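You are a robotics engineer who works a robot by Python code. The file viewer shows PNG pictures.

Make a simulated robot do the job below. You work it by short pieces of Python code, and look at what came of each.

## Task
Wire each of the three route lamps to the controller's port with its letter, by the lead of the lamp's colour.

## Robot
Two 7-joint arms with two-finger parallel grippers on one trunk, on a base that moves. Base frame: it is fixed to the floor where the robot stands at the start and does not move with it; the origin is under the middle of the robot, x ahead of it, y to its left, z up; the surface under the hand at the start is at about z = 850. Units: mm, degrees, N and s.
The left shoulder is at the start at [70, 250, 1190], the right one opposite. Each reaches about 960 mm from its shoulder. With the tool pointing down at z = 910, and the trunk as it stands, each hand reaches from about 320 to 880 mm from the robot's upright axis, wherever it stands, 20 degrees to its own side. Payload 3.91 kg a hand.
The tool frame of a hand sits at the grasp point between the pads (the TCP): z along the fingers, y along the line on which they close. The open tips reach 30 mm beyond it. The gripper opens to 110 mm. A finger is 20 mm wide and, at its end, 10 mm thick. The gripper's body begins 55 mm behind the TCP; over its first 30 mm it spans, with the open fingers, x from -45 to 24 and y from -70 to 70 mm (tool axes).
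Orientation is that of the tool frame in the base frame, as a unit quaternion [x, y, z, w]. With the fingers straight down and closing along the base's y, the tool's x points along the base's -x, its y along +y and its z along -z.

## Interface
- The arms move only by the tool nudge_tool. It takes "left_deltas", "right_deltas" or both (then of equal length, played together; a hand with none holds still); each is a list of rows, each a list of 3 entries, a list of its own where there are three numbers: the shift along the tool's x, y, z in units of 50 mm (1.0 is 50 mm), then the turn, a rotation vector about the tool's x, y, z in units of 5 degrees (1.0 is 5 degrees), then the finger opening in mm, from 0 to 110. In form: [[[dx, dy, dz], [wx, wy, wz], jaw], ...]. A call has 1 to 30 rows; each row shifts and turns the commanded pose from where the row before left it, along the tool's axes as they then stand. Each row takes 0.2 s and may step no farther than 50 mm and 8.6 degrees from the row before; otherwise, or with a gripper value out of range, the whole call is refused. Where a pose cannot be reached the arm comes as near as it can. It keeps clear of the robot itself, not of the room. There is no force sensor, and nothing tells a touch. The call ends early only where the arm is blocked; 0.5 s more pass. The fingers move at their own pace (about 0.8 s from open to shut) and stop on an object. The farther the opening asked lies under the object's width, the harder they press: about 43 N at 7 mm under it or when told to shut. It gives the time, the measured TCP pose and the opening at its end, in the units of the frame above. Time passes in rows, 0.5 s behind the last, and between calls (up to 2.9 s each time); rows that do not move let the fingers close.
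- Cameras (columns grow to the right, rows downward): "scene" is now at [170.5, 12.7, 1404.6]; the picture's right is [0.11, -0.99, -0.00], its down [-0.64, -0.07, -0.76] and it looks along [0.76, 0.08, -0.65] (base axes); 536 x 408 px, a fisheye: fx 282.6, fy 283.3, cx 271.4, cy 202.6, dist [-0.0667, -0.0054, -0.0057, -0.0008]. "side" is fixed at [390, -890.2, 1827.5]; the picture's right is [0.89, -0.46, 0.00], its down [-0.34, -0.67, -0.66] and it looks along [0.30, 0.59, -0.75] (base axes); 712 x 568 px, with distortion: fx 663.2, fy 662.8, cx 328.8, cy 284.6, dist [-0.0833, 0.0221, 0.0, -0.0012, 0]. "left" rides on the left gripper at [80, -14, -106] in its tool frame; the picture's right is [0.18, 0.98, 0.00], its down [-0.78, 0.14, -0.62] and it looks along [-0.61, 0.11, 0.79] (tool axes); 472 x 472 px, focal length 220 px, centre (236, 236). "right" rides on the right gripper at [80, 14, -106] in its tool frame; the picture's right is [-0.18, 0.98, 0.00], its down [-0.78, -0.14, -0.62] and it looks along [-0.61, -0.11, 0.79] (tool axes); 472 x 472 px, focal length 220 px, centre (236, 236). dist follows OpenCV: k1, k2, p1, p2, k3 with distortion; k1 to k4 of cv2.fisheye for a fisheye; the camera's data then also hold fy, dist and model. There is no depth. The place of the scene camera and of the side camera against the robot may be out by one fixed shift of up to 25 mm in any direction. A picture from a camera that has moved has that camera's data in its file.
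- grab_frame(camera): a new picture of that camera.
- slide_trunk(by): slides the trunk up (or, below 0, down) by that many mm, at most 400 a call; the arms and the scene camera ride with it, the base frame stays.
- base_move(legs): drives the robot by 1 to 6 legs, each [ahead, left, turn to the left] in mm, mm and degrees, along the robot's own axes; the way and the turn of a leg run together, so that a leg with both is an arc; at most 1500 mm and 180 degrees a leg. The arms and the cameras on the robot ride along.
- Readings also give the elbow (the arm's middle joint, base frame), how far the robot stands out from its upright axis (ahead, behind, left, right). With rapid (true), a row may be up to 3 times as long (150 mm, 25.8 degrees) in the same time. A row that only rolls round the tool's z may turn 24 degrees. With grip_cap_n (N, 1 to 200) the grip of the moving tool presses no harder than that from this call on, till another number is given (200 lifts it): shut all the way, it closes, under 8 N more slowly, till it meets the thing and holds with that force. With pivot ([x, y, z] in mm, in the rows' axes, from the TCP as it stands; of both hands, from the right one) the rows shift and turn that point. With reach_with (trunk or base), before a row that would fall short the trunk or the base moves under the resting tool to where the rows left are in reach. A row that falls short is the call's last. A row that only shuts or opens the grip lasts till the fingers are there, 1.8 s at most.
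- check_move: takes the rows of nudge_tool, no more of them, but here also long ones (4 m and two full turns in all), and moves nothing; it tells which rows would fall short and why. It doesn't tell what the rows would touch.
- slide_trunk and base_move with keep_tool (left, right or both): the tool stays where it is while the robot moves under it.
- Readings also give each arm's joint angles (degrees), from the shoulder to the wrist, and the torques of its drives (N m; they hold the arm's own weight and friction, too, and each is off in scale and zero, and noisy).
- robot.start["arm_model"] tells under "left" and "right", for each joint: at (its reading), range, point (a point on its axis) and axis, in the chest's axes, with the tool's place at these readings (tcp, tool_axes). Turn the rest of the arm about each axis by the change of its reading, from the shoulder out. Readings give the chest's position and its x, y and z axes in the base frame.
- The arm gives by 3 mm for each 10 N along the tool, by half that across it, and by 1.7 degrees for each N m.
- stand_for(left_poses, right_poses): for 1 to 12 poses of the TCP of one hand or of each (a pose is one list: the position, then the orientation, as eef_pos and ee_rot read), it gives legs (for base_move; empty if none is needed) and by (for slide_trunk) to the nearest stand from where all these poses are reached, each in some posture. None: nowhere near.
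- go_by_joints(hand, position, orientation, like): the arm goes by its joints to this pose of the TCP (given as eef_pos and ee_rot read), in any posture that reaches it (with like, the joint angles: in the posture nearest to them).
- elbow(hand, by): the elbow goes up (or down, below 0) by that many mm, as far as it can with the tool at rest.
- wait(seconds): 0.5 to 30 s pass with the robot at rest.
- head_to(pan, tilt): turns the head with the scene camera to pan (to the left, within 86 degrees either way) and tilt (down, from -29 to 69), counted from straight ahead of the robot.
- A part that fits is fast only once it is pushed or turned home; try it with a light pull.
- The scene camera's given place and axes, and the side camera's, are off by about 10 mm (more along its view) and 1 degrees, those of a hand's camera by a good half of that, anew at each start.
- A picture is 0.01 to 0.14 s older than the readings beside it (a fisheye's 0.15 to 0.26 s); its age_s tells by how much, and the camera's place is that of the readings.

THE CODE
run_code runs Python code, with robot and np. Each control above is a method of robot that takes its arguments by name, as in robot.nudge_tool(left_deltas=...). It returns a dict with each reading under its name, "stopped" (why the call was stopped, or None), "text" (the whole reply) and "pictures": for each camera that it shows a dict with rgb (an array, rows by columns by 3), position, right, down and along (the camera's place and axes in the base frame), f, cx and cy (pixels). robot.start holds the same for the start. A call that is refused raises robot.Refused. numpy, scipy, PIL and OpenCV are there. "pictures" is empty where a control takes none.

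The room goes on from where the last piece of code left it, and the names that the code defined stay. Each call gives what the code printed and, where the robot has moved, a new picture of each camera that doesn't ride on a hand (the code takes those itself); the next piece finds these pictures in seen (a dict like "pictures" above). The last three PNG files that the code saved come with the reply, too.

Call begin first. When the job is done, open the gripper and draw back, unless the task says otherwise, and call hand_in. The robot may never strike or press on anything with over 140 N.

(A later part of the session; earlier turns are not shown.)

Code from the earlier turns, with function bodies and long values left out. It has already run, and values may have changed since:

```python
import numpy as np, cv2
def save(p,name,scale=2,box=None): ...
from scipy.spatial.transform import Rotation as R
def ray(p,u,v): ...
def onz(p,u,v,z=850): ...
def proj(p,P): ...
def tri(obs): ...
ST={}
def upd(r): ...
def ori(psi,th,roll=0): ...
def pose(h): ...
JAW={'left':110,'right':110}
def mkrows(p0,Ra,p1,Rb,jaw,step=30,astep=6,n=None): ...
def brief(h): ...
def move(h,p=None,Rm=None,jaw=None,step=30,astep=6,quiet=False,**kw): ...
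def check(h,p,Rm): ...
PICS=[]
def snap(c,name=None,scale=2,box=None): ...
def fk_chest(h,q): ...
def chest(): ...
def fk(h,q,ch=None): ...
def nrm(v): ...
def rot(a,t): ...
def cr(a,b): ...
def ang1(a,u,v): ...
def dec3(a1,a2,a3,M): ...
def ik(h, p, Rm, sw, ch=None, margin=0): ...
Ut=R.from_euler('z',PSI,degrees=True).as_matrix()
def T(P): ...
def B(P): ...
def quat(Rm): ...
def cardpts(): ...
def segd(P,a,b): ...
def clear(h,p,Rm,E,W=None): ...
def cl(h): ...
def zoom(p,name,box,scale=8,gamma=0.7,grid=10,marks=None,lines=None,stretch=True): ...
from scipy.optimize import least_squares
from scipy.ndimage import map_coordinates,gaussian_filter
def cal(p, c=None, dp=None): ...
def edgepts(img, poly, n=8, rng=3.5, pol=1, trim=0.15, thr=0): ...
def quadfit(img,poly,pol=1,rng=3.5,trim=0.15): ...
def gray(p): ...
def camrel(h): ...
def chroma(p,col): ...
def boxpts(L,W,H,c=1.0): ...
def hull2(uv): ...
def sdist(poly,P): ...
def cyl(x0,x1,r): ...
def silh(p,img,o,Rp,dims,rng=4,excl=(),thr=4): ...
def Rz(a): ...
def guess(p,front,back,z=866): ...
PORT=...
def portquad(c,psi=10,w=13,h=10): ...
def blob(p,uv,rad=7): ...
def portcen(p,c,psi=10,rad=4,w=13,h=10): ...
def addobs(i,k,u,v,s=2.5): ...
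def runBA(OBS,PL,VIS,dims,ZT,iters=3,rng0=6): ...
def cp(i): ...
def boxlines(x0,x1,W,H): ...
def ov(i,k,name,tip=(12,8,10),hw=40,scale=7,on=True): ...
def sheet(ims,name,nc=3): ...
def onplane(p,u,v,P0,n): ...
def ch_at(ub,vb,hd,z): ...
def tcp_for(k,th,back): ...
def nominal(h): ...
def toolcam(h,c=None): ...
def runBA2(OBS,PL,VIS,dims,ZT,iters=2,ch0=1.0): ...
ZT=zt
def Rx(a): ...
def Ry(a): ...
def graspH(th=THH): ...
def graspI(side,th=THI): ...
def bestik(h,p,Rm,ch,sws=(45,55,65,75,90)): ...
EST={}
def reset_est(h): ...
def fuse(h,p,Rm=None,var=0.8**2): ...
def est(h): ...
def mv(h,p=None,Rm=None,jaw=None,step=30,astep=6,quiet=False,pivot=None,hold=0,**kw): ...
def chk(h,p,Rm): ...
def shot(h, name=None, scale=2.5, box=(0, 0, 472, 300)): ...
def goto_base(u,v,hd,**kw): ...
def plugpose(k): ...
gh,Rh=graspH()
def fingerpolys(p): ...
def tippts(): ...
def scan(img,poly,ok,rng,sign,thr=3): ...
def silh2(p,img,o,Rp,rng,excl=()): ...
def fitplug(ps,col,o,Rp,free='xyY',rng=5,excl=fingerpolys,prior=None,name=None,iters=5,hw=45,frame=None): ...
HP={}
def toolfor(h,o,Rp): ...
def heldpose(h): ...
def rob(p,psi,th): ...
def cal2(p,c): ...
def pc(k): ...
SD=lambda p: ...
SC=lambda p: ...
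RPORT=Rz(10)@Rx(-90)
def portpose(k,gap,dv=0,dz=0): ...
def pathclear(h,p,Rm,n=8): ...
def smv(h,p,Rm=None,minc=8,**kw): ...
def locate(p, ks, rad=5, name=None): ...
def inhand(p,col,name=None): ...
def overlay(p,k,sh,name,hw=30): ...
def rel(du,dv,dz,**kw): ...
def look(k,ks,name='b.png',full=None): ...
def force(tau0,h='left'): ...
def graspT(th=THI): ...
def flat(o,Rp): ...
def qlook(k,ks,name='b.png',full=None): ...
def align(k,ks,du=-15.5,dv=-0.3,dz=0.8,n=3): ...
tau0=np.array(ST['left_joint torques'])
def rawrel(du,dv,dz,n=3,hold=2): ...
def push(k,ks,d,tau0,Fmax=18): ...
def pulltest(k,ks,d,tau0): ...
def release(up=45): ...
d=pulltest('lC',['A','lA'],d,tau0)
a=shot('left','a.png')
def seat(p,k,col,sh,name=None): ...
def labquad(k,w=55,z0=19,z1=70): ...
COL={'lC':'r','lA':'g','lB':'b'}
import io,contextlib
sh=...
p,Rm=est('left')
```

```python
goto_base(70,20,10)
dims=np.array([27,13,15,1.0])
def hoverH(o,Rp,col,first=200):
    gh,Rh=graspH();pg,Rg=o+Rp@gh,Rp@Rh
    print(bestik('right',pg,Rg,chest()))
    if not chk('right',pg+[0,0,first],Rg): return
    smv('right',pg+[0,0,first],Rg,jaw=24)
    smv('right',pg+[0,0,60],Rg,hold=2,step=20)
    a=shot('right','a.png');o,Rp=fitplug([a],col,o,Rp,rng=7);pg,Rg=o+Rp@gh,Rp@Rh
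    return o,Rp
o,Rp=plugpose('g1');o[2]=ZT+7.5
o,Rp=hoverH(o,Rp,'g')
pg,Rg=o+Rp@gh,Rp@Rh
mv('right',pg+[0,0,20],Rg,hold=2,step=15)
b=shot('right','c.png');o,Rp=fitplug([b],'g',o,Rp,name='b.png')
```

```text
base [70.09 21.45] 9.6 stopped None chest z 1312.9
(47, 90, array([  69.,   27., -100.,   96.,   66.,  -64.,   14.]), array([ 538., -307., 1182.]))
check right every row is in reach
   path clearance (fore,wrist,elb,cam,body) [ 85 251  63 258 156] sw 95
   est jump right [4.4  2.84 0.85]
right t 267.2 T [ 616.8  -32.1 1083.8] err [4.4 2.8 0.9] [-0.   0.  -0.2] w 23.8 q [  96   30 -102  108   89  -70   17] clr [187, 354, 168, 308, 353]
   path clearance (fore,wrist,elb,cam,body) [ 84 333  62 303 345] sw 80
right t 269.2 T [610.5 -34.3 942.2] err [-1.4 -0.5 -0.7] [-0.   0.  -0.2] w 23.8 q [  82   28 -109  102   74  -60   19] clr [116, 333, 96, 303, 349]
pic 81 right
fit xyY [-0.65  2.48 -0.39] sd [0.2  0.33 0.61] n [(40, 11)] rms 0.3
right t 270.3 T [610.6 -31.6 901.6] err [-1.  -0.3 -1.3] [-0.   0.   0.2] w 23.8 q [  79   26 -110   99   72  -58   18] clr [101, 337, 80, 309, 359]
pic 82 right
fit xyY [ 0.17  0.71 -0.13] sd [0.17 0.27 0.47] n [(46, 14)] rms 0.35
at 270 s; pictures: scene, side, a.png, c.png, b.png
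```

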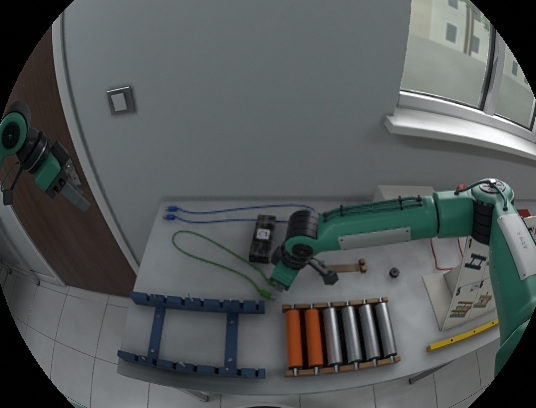

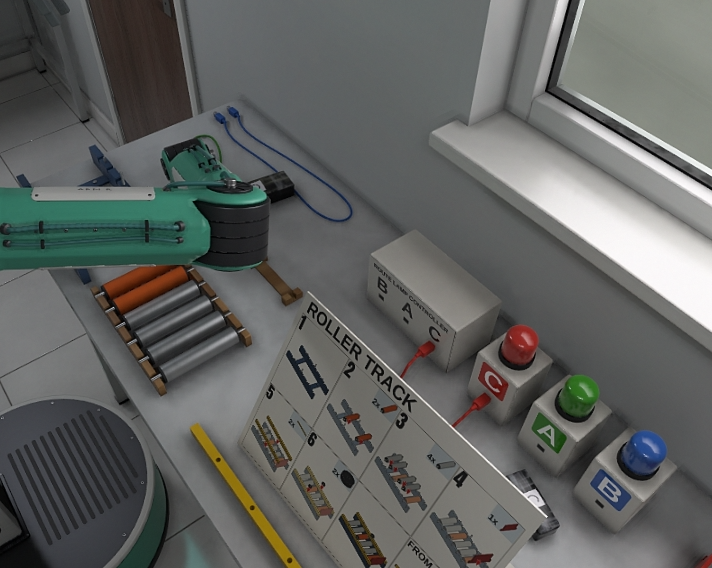

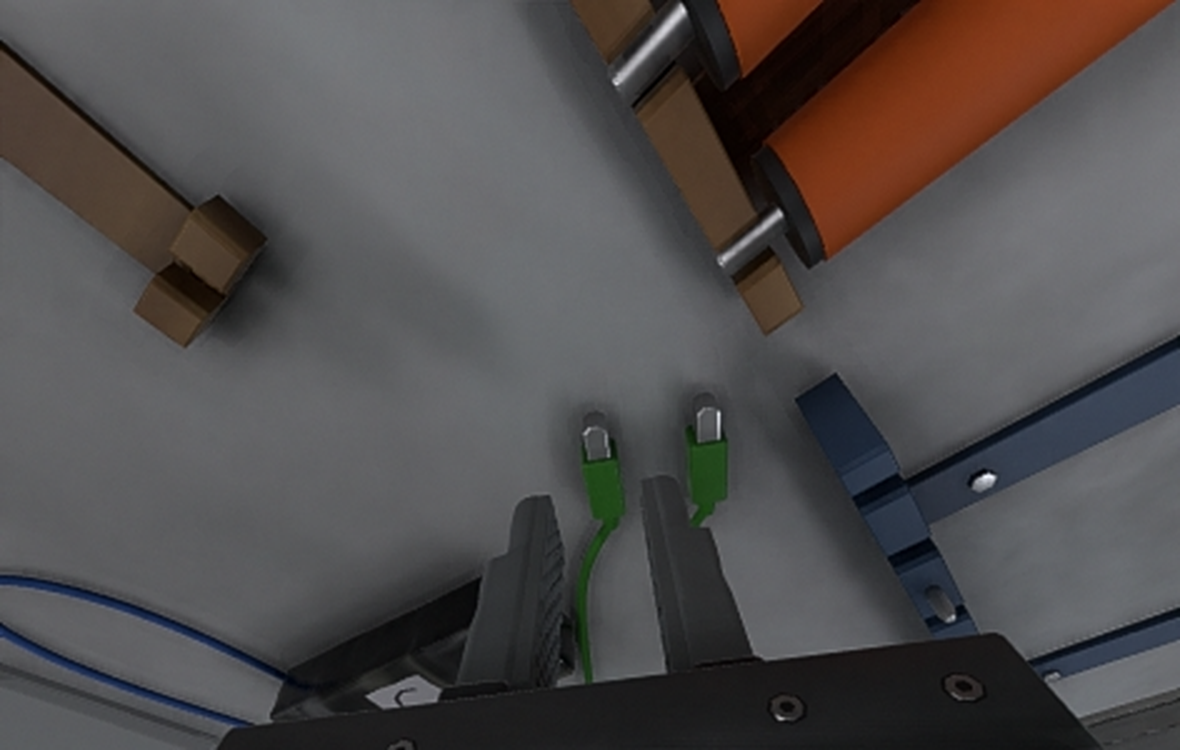

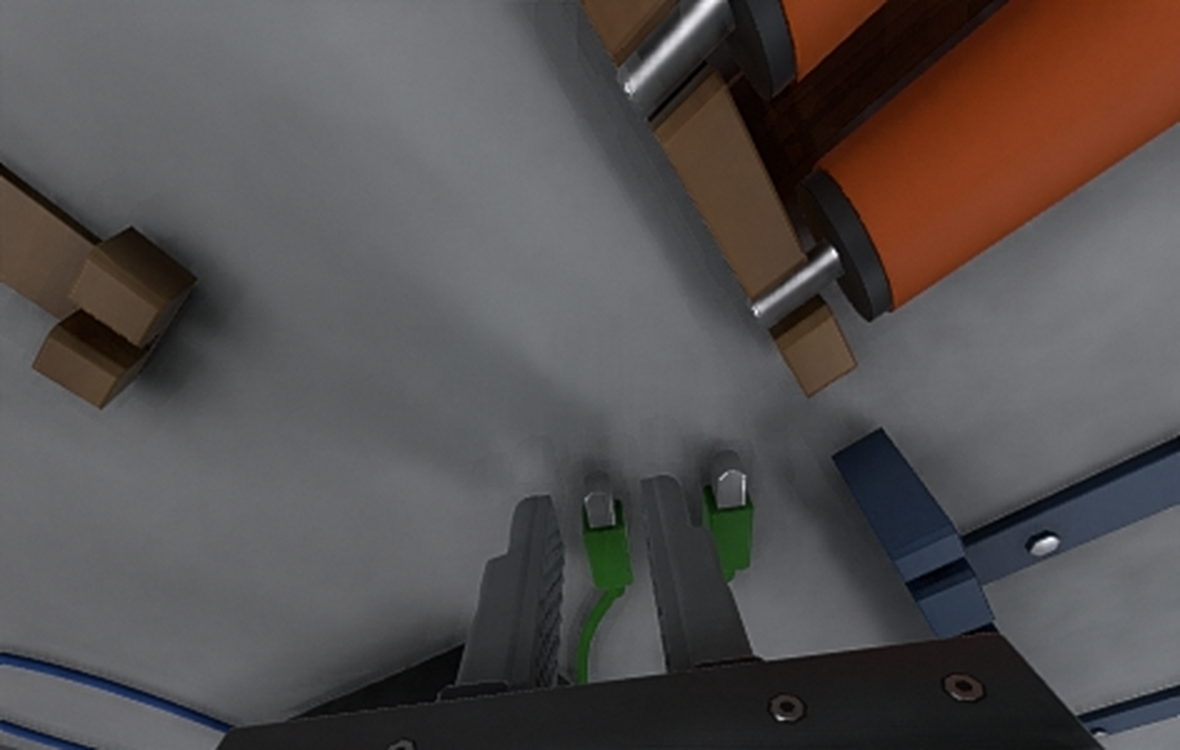

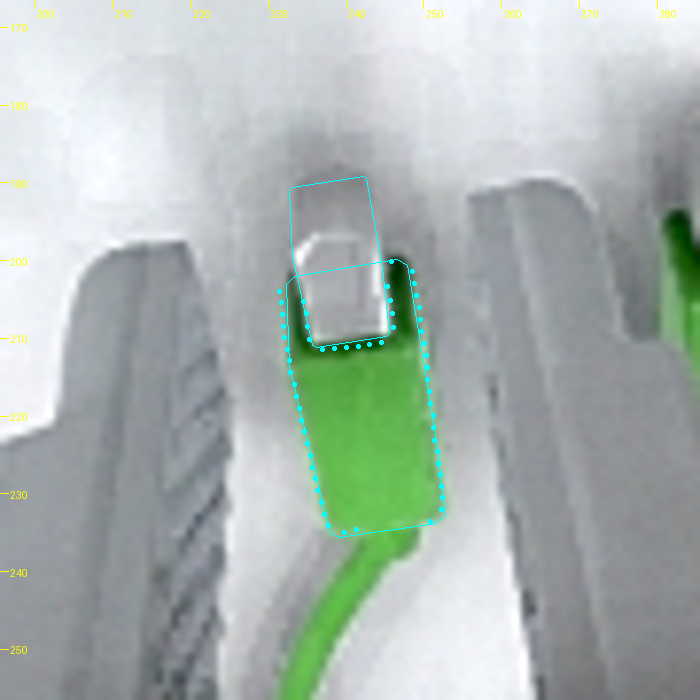

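```python
def gripH(o,Rp,col):
    gh,Rh=graspH();pg,Rg=o+Rp@gh,Rp@Rh
    smv('right',pg+[0,0,0.3],Rg,hold=2,step=8)
    b=shot('right');o2,Rp2=fitplug([b],col,o,Rp);e=Rp.T@(o2-o);print('plug in grasp frame',e)
    if abs(e[0])>1.2 or abs(e[1])>2: mv('right',pg+[0,0,0.3]+(o2-o),Rg,hold=2)
    mv('right',jaw=0,grip_cap_n=30,hold=1)
    mv('right',pg+[0,0,40],Rg,step=10,hold=1)
    HP['right']=(-Rh.T@gh,Rh.T)
    assert 5<ST['right_width']<9
gripH(o,Rp,'g')
Rho=Rz(-110)@Rx(-25);oho=B([660,-50,1030])
gi,Ri=graspI(1)
print(bestik('right',*toolfor('right',oho,Rho),chest()),bestik('left',oho+Rho@gi,Rho@Ri,chest()))
p,Rm=est('right');smv('right',p+[0,0,70],Rm,step=15)
pt,Rt=toolfor('right',oho,Rho)
if chk('right',pt,Rt): smv('right',pt,Rt,step=15,astep=5)
pi_,RI=oho+Rho@gi,Rho@Ri
if chk('left',pi_-RI[:,2]*100,RI): smv('left',pi_-RI[:,2]*100,RI,jaw=50,hold=2)
a=shot('left','a.png')
```

```text
path clearance (fore,wrist,elb,cam,body) [ 78 337  56 309 359] sw 80
right t 271.4 T [611.6 -31.8 882.7] err [-0.2 -1.  -0.5] [ 0.1 -0.4 -0.1] w 23.8 q [  77   26 -110   97   70  -57   19] clr [97, 337, 75, 310, 362]
pic 83 right
fit xyY [-0.93 -0.81  0.27] sd [0.19 0.36 0.45] n [(45, 14)] rms 0.49
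plug in grasp frame [ 1.08 -0.6   0.  ]
right t 272.6 T [611.3 -31.9 882.8] err [ 0.  -0.9 -0.2] [-0.1  0.1 -0.1] w 6.9 q [  77   26 -110   97   70  -57   19] clr [95, 338, 74, 310, 362]
right t 273.8 T [611.4 -33.1 924.8] err [-0.1 -2.3  1.9] [-0.  -0.1 -0.1] w 6.9 q [  81   27 -109  101   73  -60   19] clr [110, 334, 90, 306, 353]
(38, 90, array([ 82.,  32., -92.,  86., 110., -77.,  -8.]), array([ 549., -335., 1264.])) (25, 75, array([  85.,   29., -116.,  109.,  -10.,  -30.,   18.]), array([ 413.,  528., 1273.]))
   path clearance (fore,wrist,elb,cam,body) [ 81 336  59 305 346] sw 80
right t 275.2 T [610.6 -31.9 994.5] err [-1.1 -0.8  1.1] [-0.  -0.1 -0. ] w 6.9 q [  88   29 -106  106   79  -64   20] clr [140, 340, 121, 305, 345]
check right every row is in reach
   path clearance (fore,wrist,elb,cam,body) [ 97 301  76 253 322] sw 80
right t 276.9 T [ 661.2  -70.7 1050.3] err [ 0.5 -1.  -2.4] [ 0.  -0.1 -0.1] w 6.9 q [ 84  33 -95  87 112 -74  -8] clr [121, 299, 112, 252, 321]
check left every row is in reach
   path clearance (fore,wrist,elb,cam,body) [593 521 934 598 432] sw 95
left t 281.6 T [ 601.    52.6 1078.5] err [1.8 0.6 0. ] [-0.2  0.2  0.1] w 49.8 q [ 71  46 -96 125   9 -32 -14] clr [593, 521, 940, 599, 433]
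pic 84 left
at 282 s; pictures: scene, side, a.png
```

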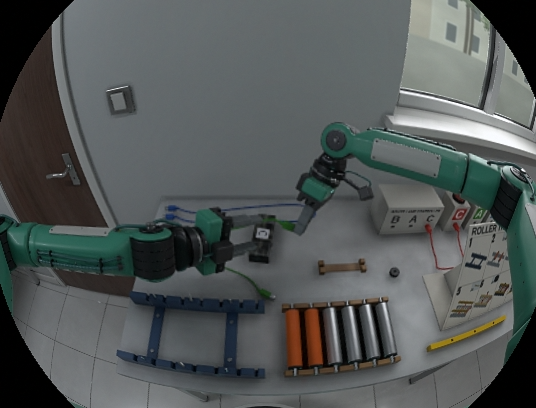

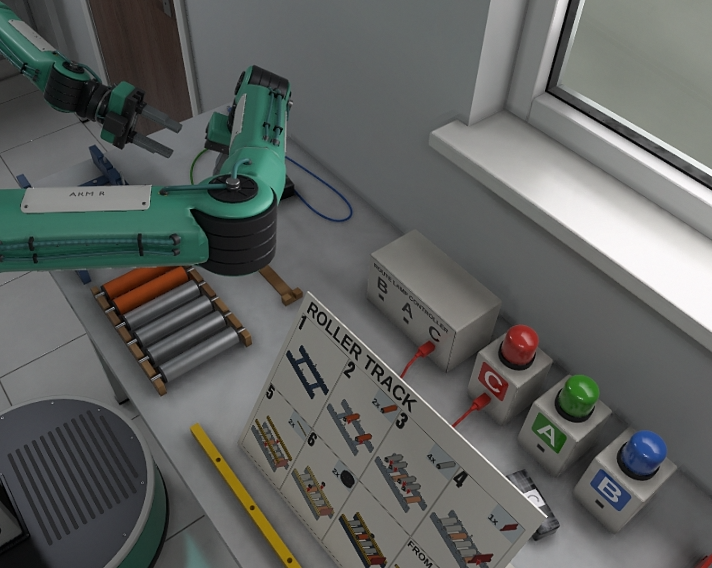

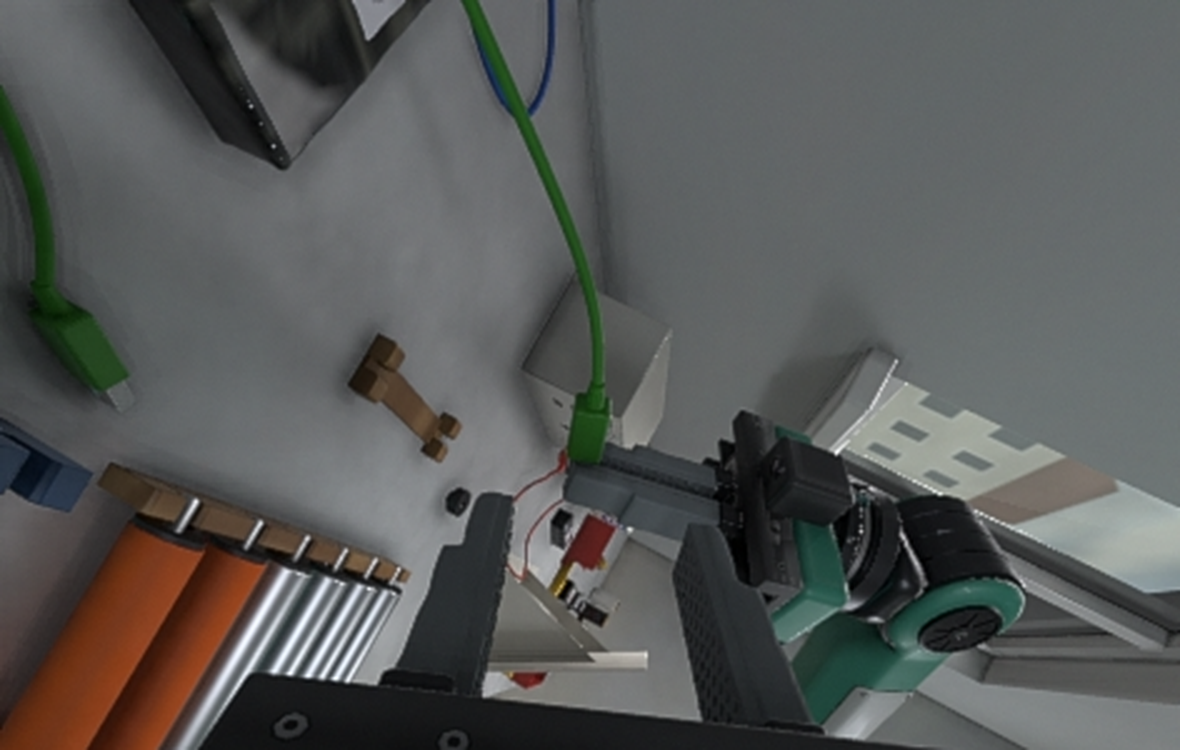

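```python
def approachI(col,side=1):
    gi,Ri=graspI(side);oh,Rhp=heldpose('right');pi_,RI=oh+Rhp@gi,Rhp@Ri
    smv('left',pi_-RI[:,2]*28,RI,hold=2,step=15,jaw=40);c_=shot('left')
    o1,R1=fitplug([c_],col,oh,Rhp,free='xyzP',prior=[1.5,1.5,2,2],frame=Rhp)
    pi_,RI=o1+R1@gi,R1@Ri
    mv('left',pi_,RI,jaw=34,step=8,hold=2)
    a=shot('left','a.png')
    o2,R2=fitplug([a],col,o1,R1,free='xyzP',prior=[1,1,2,2],frame=R1,name='b.png',hw=35)
    g=np.array([-16.5,0,0]);return o2+R2@g+R1@(gi-g),RI
pi_,RI=approachI('g');print(pi_-est('left')[0])
```

```text
path clearance (fore,wrist,elb,cam,body) [536 468 877 551 385] sw 90
left t 283.2 T [ 640.2    1.4 1049.4] err [-0.1  1.3  0.4] [-0.2 -0.2  0.2] w 39.5 q [ 70  37 -96 115   7 -31 -12] clr [537, 469, 880, 552, 387]
pic 85 left
fit xyzP [ 0.2   0.02  1.07 -1.42] sd [0.83 0.69 0.19 0.56] n [(52, 0)] rms 0.47
left t 284.8 T [ 654.4  -21.4 1039.2] err [-1.4 -1.1  0.9] [ 0.2 -0.1 -0.1] w 33.4 q [ 68  33 -95 110   7 -31 -12] clr [514, 448, 855, 532, 369]
pic 86 left
fit xyzP [ 0.3   1.52  0.49 -0.59] sd [0.67 0.48 0.17 0.5 ] n [(57, 0)] rms 0.54
[ 2.   -0.25 -0.28]
at 285 s; pictures: scene, side, a.png, b.png
```

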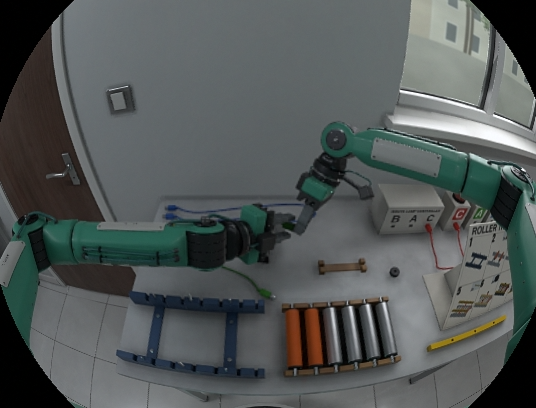

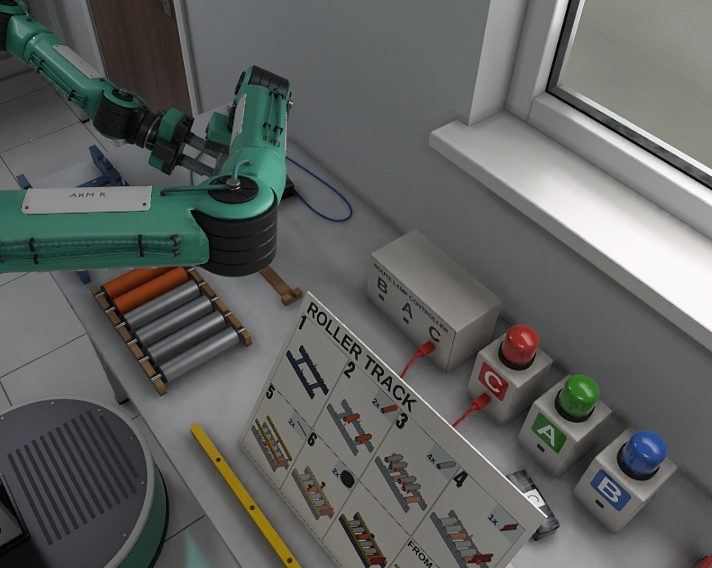

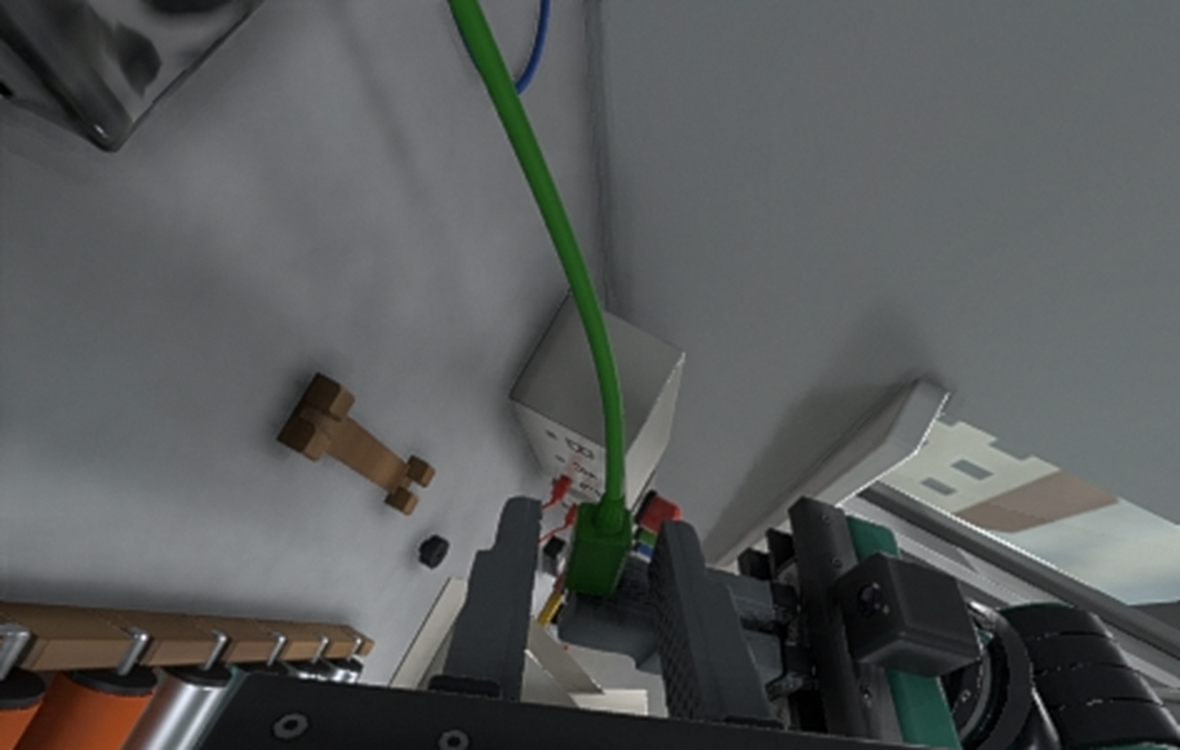

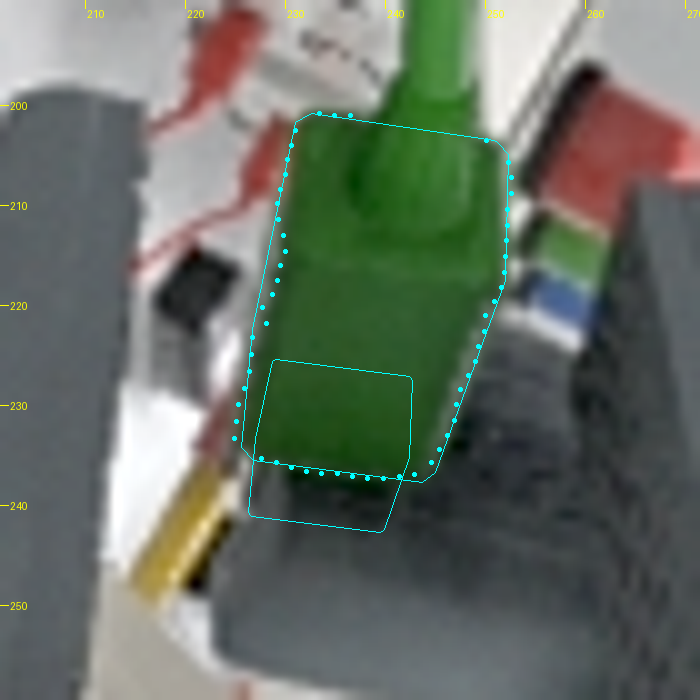

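```python
def takeI(pi_,RI,side=1):
    gi,Ri=graspI(side)
    mv('left',pi_,RI,hold=1)
    mv('left',jaw=0,grip_cap_n=200,hold=1)
    assert 13.5<ST['left_width']<16
    mv('right',jaw=30,hold=1)
    p,Rm=est('right');ph,Rhp=heldpose('right')
    smv('right',p-Rm[:,2]*40+Rhp[:,0]*25,Rm,step=15,hold=1)
    HP['left']=(-Ri.T@gi,Ri.T)
    p,Rm=est('right')
    smv('right',p+B([-20,-60,170]),Rm)
    smv('right',*rob([430,-330,1300],20,15))
takeI(pi_,RI)
p,Rm=est('left')
smv('left',B([620,40,1200]),Rm,step=15)
smv('left',B([620,40,1400]),Rm,step=15)
def trunk(by):
    r=upd(robot.slide_trunk(by=by));print('chest',ST['chest position'],r['stopped'])
    for h in('left','right'): reset_est(h)
trunk(150)
p,Rm=est('left');print(T(p))
```

```text
left t 285.3 T [ 657.3  -21.2 1039. ] err [0.1 0.3 1. ] [ 0.2 -0.  -0. ] w 33.4 q [ 69  33 -95 110   7 -30 -12] clr [514, 448, 856, 533, 370]
left t 286.1 T [ 657.3  -21.3 1038.7] err [0.1 0.2 0.5] [ 0.2  0.1 -0.2] w 14.7 q [ 69  33 -95 110   7 -30 -12] clr [514, 448, 854, 533, 370]
right t 286.9 T [ 662.   -72.9 1049.9] err [ 1.5 -2.6 -1.9] [-0.1  0.  -0.1] w 29.9 q [ 84  33 -95  88 112 -75  -8] clr [121, 297, 112, 250, 320]
   path clearance (fore,wrist,elb,cam,body) [ 92 275  79 222 291] sw 85
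right t 288.9 T [ 658.9 -106.6 1087.4] err [-0.8  0.   0.4] [-0.1  0.1 -0.1] w 29.9 q [ 87  37 -93  90 114 -79  -9] clr [129, 275, 131, 222, 291]
   path clearance (fore,wrist,elb,cam,body) [ 91 271  85 219 264] sw 90
right t 290.9 T [ 638.6 -166.1 1257.3] err [-1.   0.5  0.2] [ 0. -0. -0.] w 29.9 q [100  45 -87  93 124 -93  -6] clr [223, 293, 215, 258, 264]
   path clearance (fore,wrist,elb,cam,body) [186 258 169 254 161] sw 90
right t 294.0 T [ 497.8 -311.4 1300.5] err [-0.   0.3  0.5] [0.  0.  0.3] w 29.9 q [114  76 -85 129 105 -96  36] clr [329, 269, 348, 304, 168]
   path clearance (fore,wrist,elb,cam,body) [514 448 852 533 370] sw 95
left t 297.3 T [ 619.9   38.4 1199.4] err [ 0.2 -1.6 -0.6] [ 0.1  0.1 -0.1] w 14.7 q [ 92  45 -98 127  30 -34 -15] clr [595, 518, 941, 592, 439]
   path clearance (fore,wrist,elb,cam,body) [595 519 931 593 440] sw 85
left t 300.6 T [ 619.6   40.7 1399.1] err [-0.5  0.6 -0.9] [ 0.1  0.1 -0.1] w 14.7 q [122  44 -98 121  74 -34 -32] clr [671, 592, 980, 653, 493]
chest [69.2, 34.5, 1454.8] None
[ 621.02   39.66 1549.9 ]
at 303 s; pictures: scene, side
```

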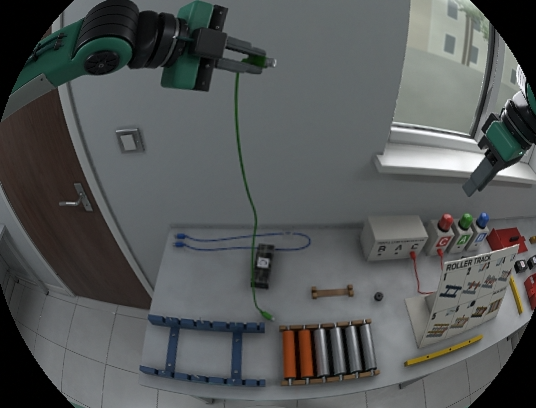

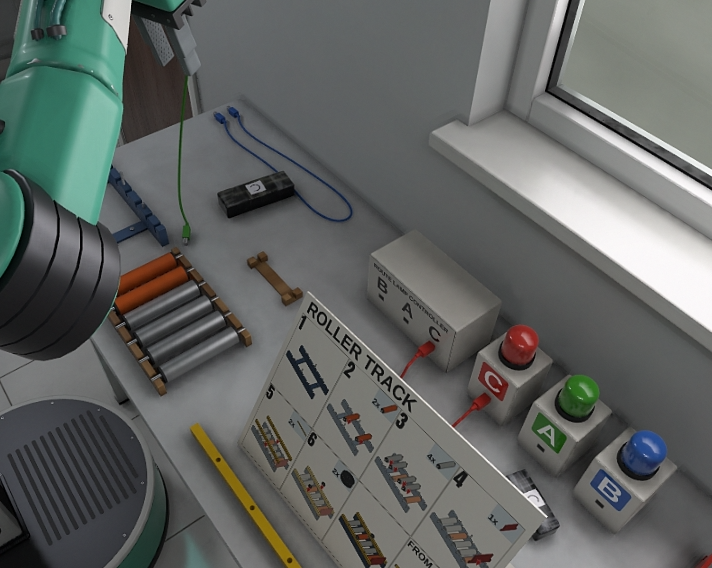

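```python
trunk(40)
p,Rm=est('left')
smv('left',B([630,20,1710]),Rm,step=12,hold=3)
s1=snap('scene');s2=snap('side')
Rl=ori(-60,40);pl=B([760,-110,1710])
if chk('left',pl,Rl): smv('left',pl,Rl,step=10,astep=3,hold=6)
upd(robot.wait(seconds=3))
```

```text
chest [69.5, 34.2, 1492.7] None
   path clearance (fore,wrist,elb,cam,body) [ 780  704 1026  753  598] sw 75
left t 308.4 T [ 630.3   20.6 1710.8] err [0.2 0.6 0.8] [ 0.1 -0.1 -0. ] w 14.7 q [129  38 -92 107  95 -40 -46] clr [850, 777, 1050, 820, 671]
pic 87 scene
pic 88 side
check left every row is in reach
   path clearance (fore,wrist,elb,cam,body) [812 740 819 744 640] sw 80
left t 315.1 T [ 758.6 -109.2 1710.8] err [-1.6  0.6  0.8] [-0.2 -0.1  0.2] w 14.7 q [123   1 -91  46 128 -74 -19] clr [822, 741, 853, 744, 641]
at 318 s; pictures: scene, side
```

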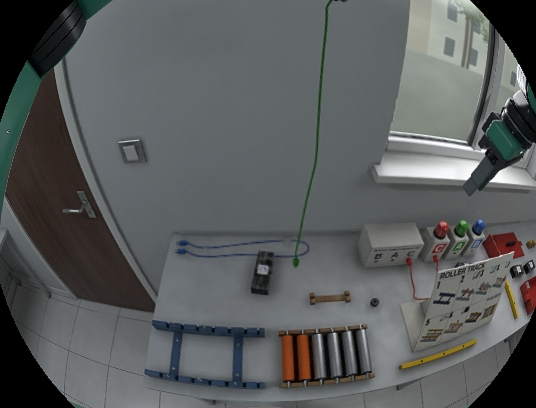

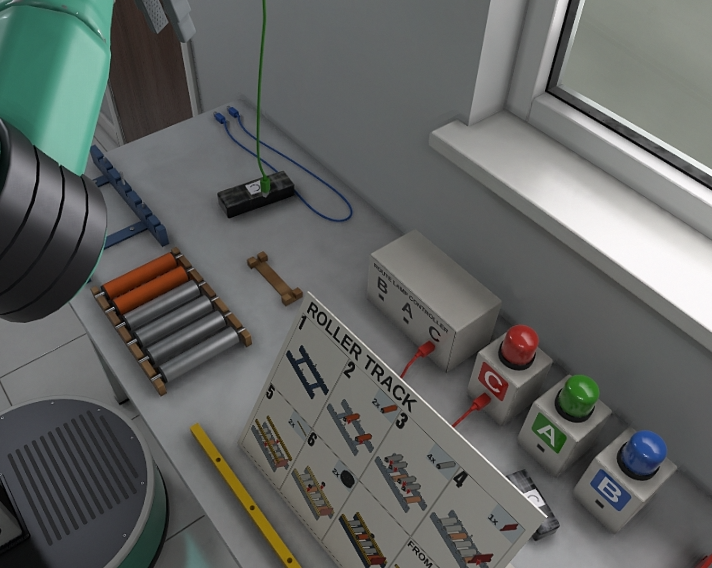

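```python
X_,e=tri([(SC(seen['scene']),296,262),(SD(seen['side']),266,186)]);print('free plug',T(X_),e)
off=T(X_)-T(est('left')[0]);print(off)
goto_base(90,-300,10,keep_tool='left')
tgt=np.array([770,-120,885.])-off;print(tgt)
smv('left',B([tgt[0],tgt[1],1710]),step=6,hold=4)
upd(robot.wait(seconds=2))
```

```text
free plug [737.2  -81.59 972.92] [1.3, 1.3]
[ -21.94   27.92 -737.56]
base [  87.86 -298.19] 9.8 stopped None chest z 1494.8
[ 791.94 -147.92 1622.56]
   path clearance (fore,wrist,elb,cam,body) [739 729 717 728 629] sw 90
left t 328.2 T [ 791.9 -148.3 1708.9] err [ 0.  -0.3 -1.1] [0. 0. 0.] w 14.7 q [122  31 -90  61 129 -83 -31] clr [762, 728, 745, 727, 628]
at 330 s; pictures: scene, side
```

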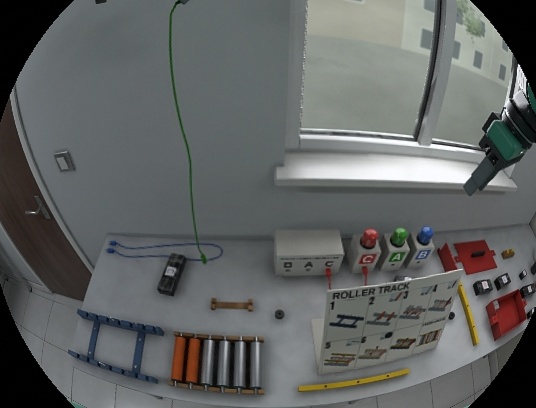

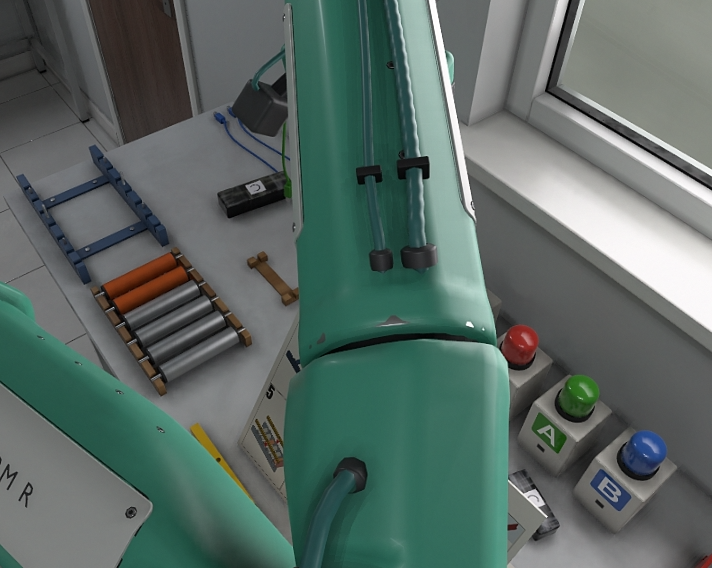

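```python
trunk(-85)
smv('left',B([790,-270,1500]),ori(-58,32),step=12)
trunk(-95)
smv('left',B([780,-430,1250]),ori(-45,20),step=12,hold=2)
b=snap('scene','b.png',3)
```

```text
chest [146.1, -278.5, 1410.0] None
   path clearance (fore,wrist,elb,cam,body) [561 500 577 503 398] sw 90
left t 336.1 T [ 790.4 -272.9 1499.6] err [ 0.9 -2.8 -0.4] [-0.2  0.1  0.1] w 14.7 q [117  22 -97  71 123 -71 -19] clr [577, 498, 640, 501, 397]
chest [145.9, -279.3, 1316.0] None
   path clearance (fore,wrist,elb,cam,body) [302 242 397 225 162] sw 75
left t 342.6 T [ 780.3 -431.3 1248.8] err [ 0.5 -1.3 -1.2] [ 0.3 -0.1  0. ] w 14.7 q [ 112    0 -109   65  116  -64    5] clr [306, 241, 439, 224, 161]
pic 89 scene
at 343 s; pictures: scene, side, b.png
```

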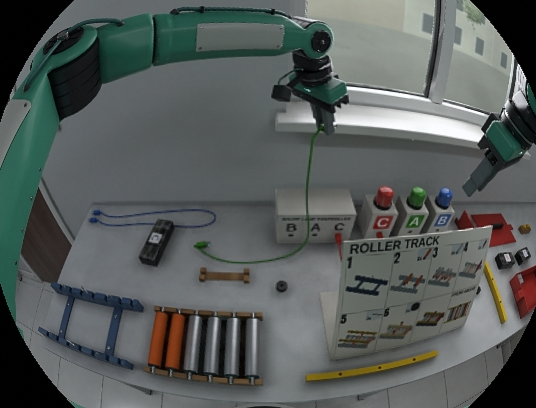

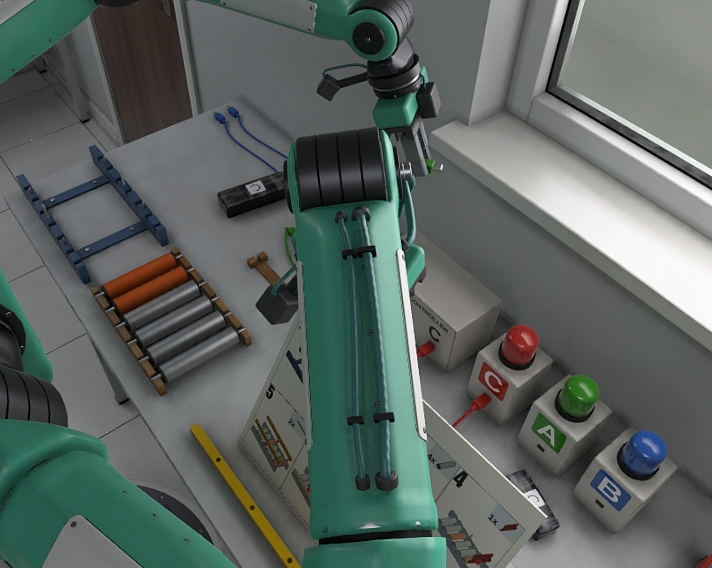

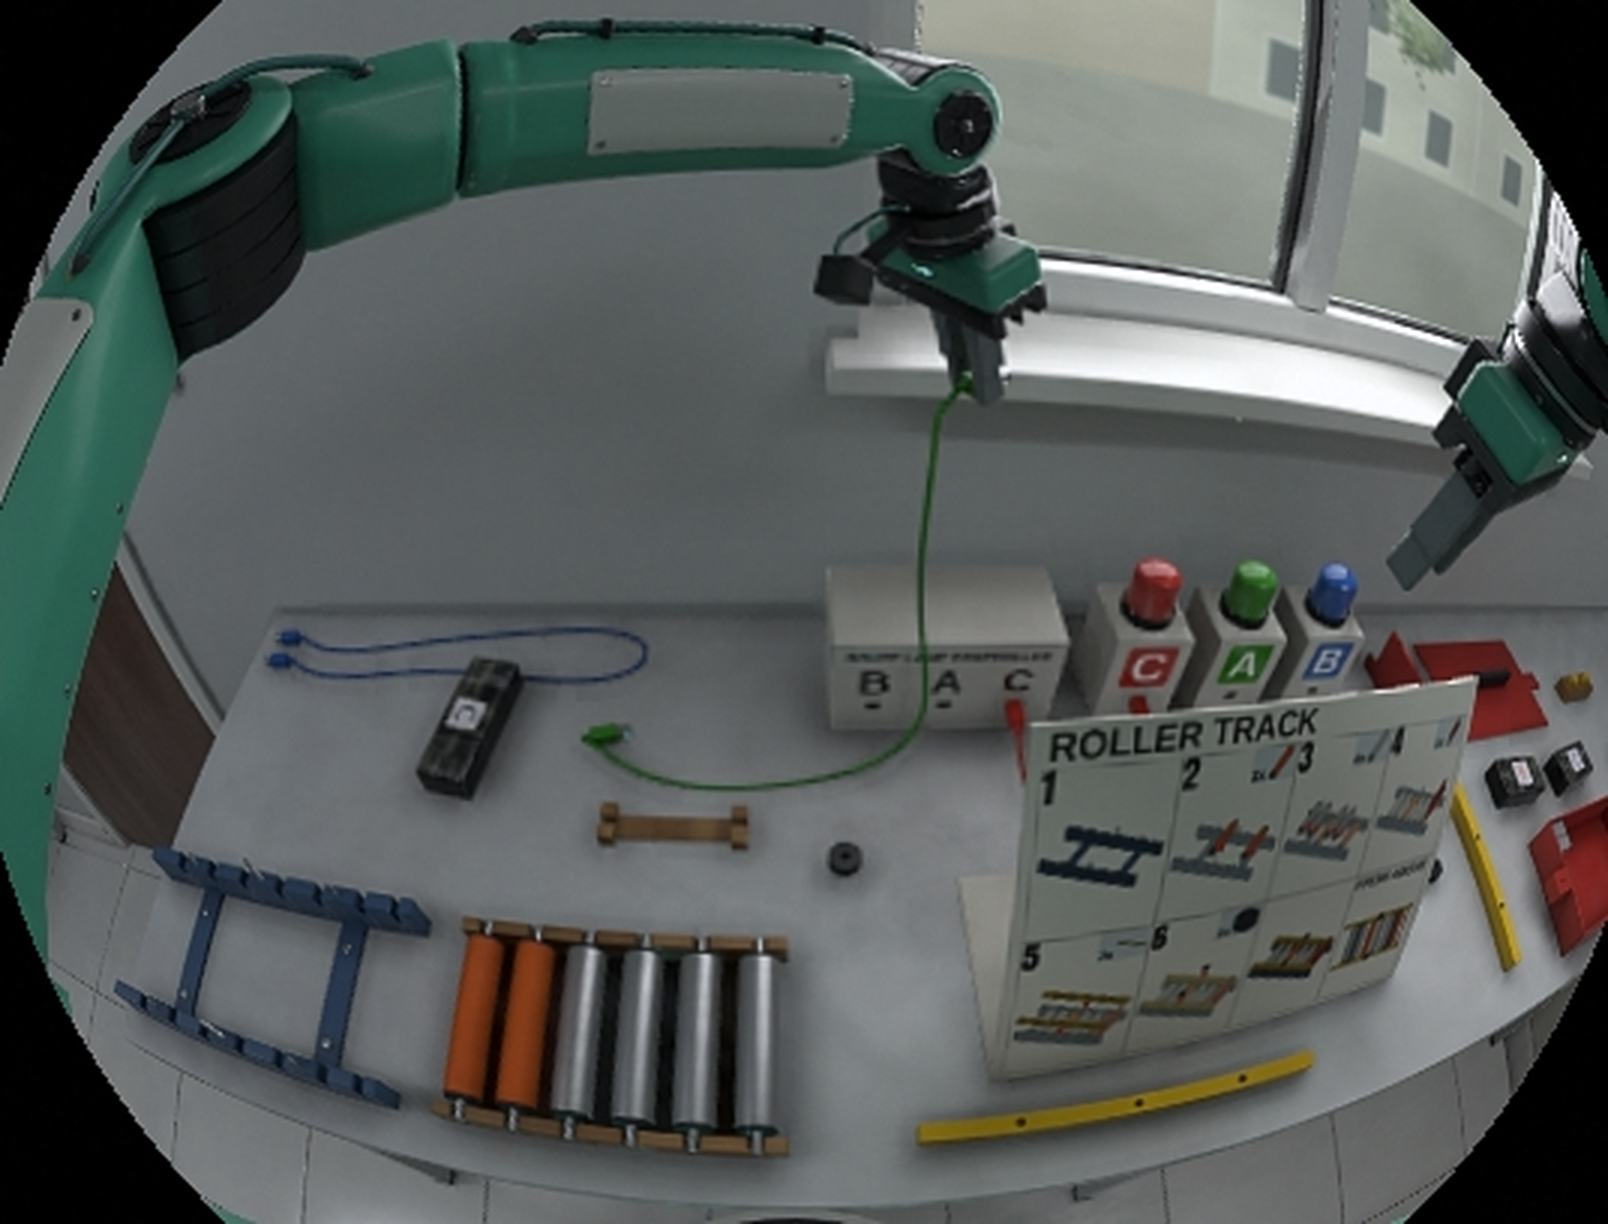

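```python
smv('left',B([765,-510,1120]),ori(-35,20),step=12,hold=1)
goto_base(105,-540,-25,keep_tool='left');brief('left')
smv('left',B([742,-560,1000]),ori(-20,20),step=12)
smv('left',*portpose('lC',24,50,70),step=10,astep=4,hold=2)
a=shot('left','a.png');print(inhand(a,'g','b.png'))
```

```text
path clearance (fore,wrist,elb,cam,body) [174 137 318  91 109] sw 60
left t 346.2 T [ 766.6 -509.6 1120.2] err [1.5 0.7 0.2] [ 0.3 -0.4  0.1] w 14.7 q [ 104  -12 -117   59  110  -54   22] clr [177, 138, 335, 91, 110]
base [ 108.13 -537.34] -24.0 stopped None chest z 1317.0
left t 356.6 p [ 841.4 -363.7 1121.2] z [ 0.28 -0.2  -0.94] y [0.57 0.82 0.  ] w 14.7 elb [615.1, -11.9, 1402.3] q [137.0, 72.2, -147.1, 120.4, 83.6, -56.7, 35.2] stop None
   path clearance (fore,wrist,elb,cam,body) [ 73  68 245  40  70] sw 75
left t 360.2 T [ 740.7 -561.1  997.8] err [-1.1 -1.4 -2.2] [-0.1  0.   0.1] w 14.7 q [ 100   64 -125  119   60  -56   70] clr [71, 67, 272, 45, 71]
   path clearance (fore,wrist,elb,cam,body) [ 49  47 200  39  71] sw 70
left t 362.5 T [ 736.9 -598.4  979.2] err [-0.3 -1.  -0.2] [0.2 0.  0.1] w 14.7 q [  93   53 -119  114   59  -69  106] clr [49, 47, 222, 40, 99]
pic 90 left
fit xyzQ [-0.25 -0.81  0.13 -1.21] sd [0.8  0.51 0.19 1.13] n [(33, 0)] rms 0.18
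(array([-15.55,   0.13,  26.79]), array([[-0.95,  0.32,  0.  ],
       [-0.  ,  0.  ,  1.  ],
       [ 0.32,  0.95, -0.  ]]))
at 362 s; pictures: scene, side, a.png, b.png
```

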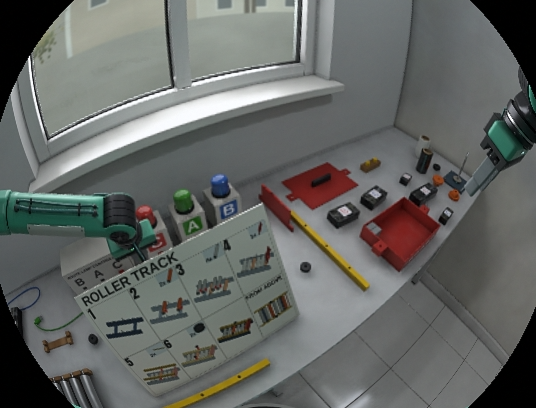

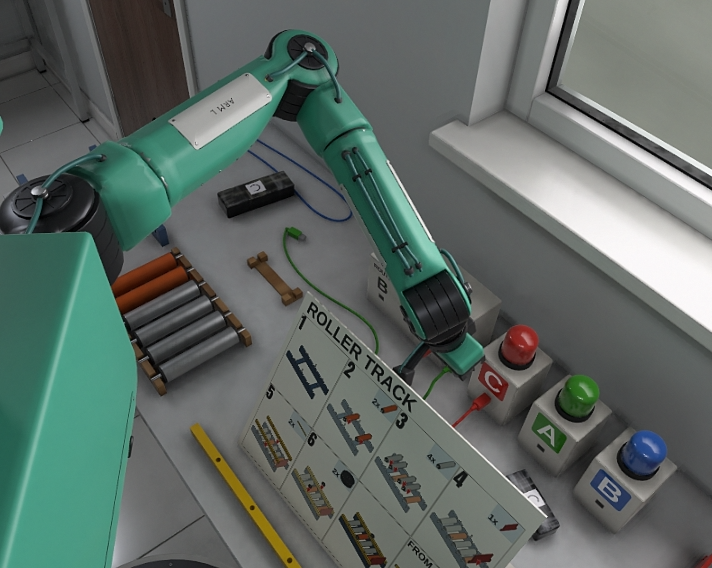

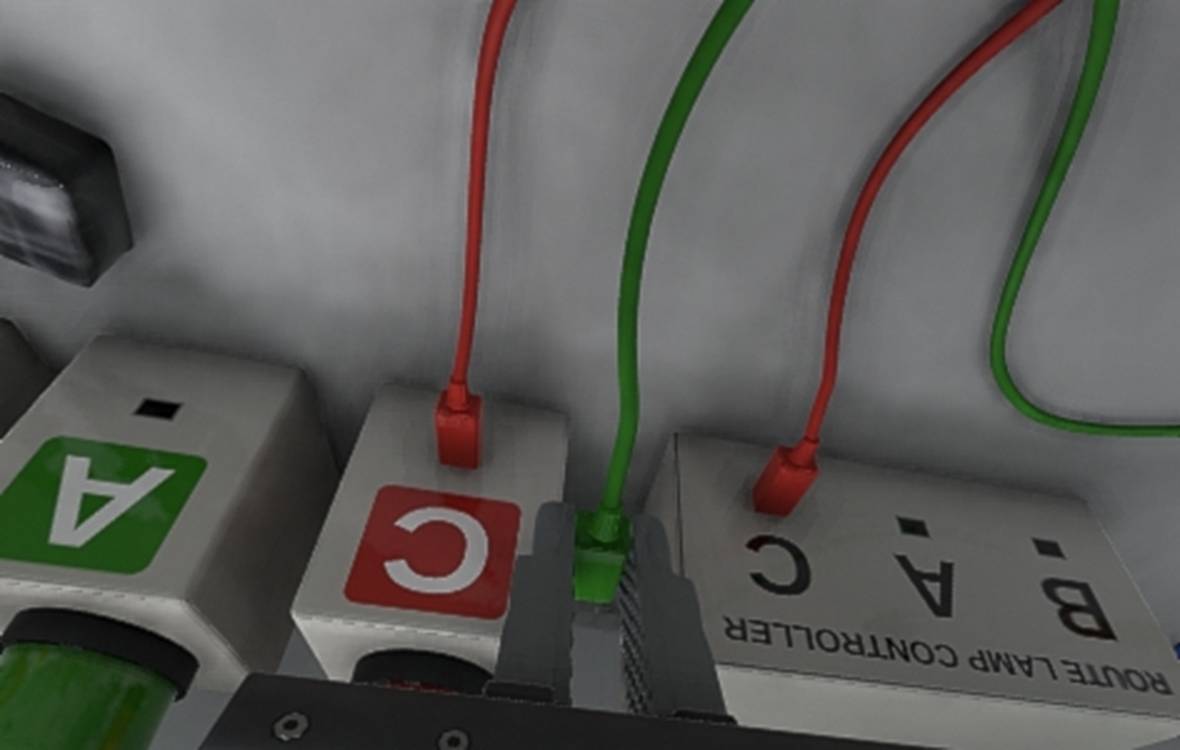

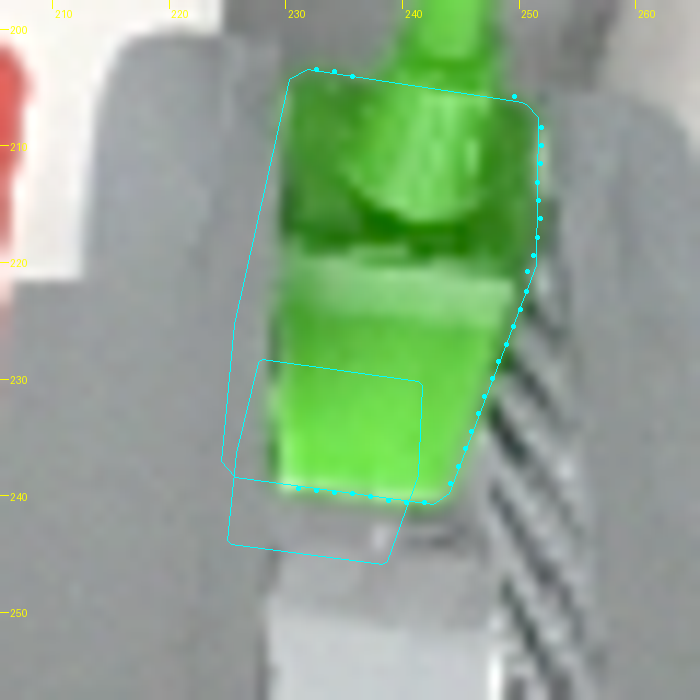

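```python
HP['left']=(np.array([-16.9,0.0,28.4]),Ri.T)
SEATED={'C':'r','lC':'r'}
def locate(p,ks,rad=5,name=None):
    ob=[]
    for k in ks:
        try: m=portcen(p,PORT[k],rad=rad,w=13.3,h=9.3)
        except Exception as e: m=None
        if m is not None and 0.9<m[1]<1.1 and m[2]>0.5: ob.append((k,m[0]))
    fp=fingerpolys(p);gap=hull2(np.vstack(fp))
    vis=lambda c:c[1]<262+0.1*(c[0]-100) and 6<c[0]<465 and sdist(gap,c[None])[0]>3
    ch={c:chroma(p,c) for c in 'rgb'};x=np.zeros(6)
    def cam(x): return cal(dict(p,cam='left'),np.zeros(6),np.r_[-Ut@x[:3],x[3:]])
    bp=boxpts(*dims)
    for it in range(3):
        q=cam(x);segs=[];pls=[];rng=4.5 if it==0 else 2
        for k in COL:
            Q=labquad(k,53.9,20.3,72.5);c3=Q.mean(0)
            if (c3-q['position'])@q['along']<60: continue
            for i in range(4):
                A_,B_=Q[i],Q[(i+1)%4];a_,b_=proj(q,[A_,B_]);dd=nrm(b_-a_);nn=np.array([dd[1],-dd[0]])
                if nn@(a_-proj(q,c3)[0])<0: nn=-nn
                pts=[]
                for t in np.linspace(0.14,0.86,12):
                    c=proj(q,A_+(B_-A_)*t)[0]
                    if not vis(c): continue
                    s=np.arange(-rng-1,rng+1.01,0.25);P=c+s[:,None]*nn;v=map_coordinates(ch[COL[k]],[P[:,1],P[:,0]],order=1,mode='nearest')
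                    g=v[:-4]-v[4:];j=g.argmax()
                    if 0<j<len(g)-1 and g[j]>4:
                        w=np.clip(g-0.5*g[j],0,None)*(abs(np.arange(len(g))-j)<=6);pts.append(c+(w@s[2:-2]/w.sum())*nn)
                if len(pts)>1: segs.append((k,A_,B_,np.array(pts)))
        for k,col in SEATED.items():
            uv=proj(q,PORT[k])[0]
            if not(20<uv[0]<450 and 20<uv[1]<285) or (PORT[k]-q['position'])@q['along']<60: continue
            e,_=silh2(q,ch[col],PORT[k]-Ut[:,0]*0.3,RPORT,rng,[gap])
            if len(e)>15: pls.append((k,e))
        def res(x):
            q=cam(x);r=[(proj(q,PORT[k])[0]-uv)/0.2 for k,uv in ob]
            for k,A_,B_,pts in segs:
                a_,b_=proj(q,[A_,B_]);dd=nrm(b_-a_);r.append((pts-a_)@np.array([dd[1],-dd[0]])/0.8)
            for k,e in pls: r.append(sdist(hull2(proj(q,bp@RPORT.T+PORT[k]-Ut[:,0]*0.3)),e)/1.6)
            return np.concatenate(r+[x/[4,4,1.5,.15,.15,.15]])
        s=least_squares(res,x,loss='soft_l1');x=s.x
    sd_=np.sqrt(np.diag(np.linalg.inv(s.jac.T@s.jac)))
    print('locate',[k for k,_ in ob],[(k,len(e)) for k,_,_,e in segs],[(k,len(e)) for k,e in pls],'shift',x,'sd',sd_[:3],'rms',np.sqrt(np.mean(s.fun[:-6]**2)).round(2))
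    if sd_[:3].max()>0.8: print('  skip-warning: weak fix')
    return x,dict(ob)
locate(a,['A','B','lA']);locate(a,[])
locate(cal(PICS[65]),['A','lA']);locate(cal(PICS[65]),[])
smv('left',*portpose('lA',21,0,62),step=15,hold=2)
a=shot('left','a.png');locate(a,['lB'])
```

```text
locate ['A', 'B', 'lA'] [('lC', 12), ('lC', 12), ('lC', 12), ('lA', 9), ('lA', 4), ('lA', 12), ('lA', 12)] [('C', 46), ('lC', 47)] shift [ 1.15 -1.98  1.07  0.22  0.08 -0.04] sd [0.25 0.24 0.16] rms 0.23
locate [] [('lC', 12), ('lC', 12), ('lC', 12), ('lA', 9), ('lA', 4), ('lA', 12), ('lA', 12)] [('C', 46), ('lC', 47)] shift [ 1.38 -1.99  0.93  0.22  0.06 -0.01] sd [0.38 0.28 0.25] rms 0.22
locate ['A', 'lA'] [('lA', 3), ('lA', 12), ('lA', 3)] [('C', 56)] shift [ 0.6  -2.22  0.57  0.    0.02 -0.12] sd [0.24 0.37 0.18] rms 0.21
locate [] [('lA', 3), ('lA', 12), ('lA', 3)] [('C', 56)] shift [ 0.66 -2.01  0.42  0.03  0.01 -0.04] sd [0.32 0.37 0.22] rms 0.17
   path clearance (fore,wrist,elb,cam,body) [ 42  40 120  25  99] sw 70
left t 366.0 T [ 739.4 -761.2  972.2] err [0.5 0.3 0.6] [0.3 0.1 0.1] w 14.7 q [  89   30 -114   94   67  -70  107] clr [43, 41, 154, 26, 99]
pic 91 left
locate ['lB'] [('lC', 12), ('lC', 12), ('lC', 12), ('lC', 12), ('lB', 12), ('lB', 12), ('lB', 12), ('lB', 12)] [('C', 39), ('lC', 48)] shift [ 0.69 -2.21  1.33  0.25  0.1  -0.04] sd [0.19 0.25 0.17] rms 0.16
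at 366 s; pictures: scene, side, a.png
```

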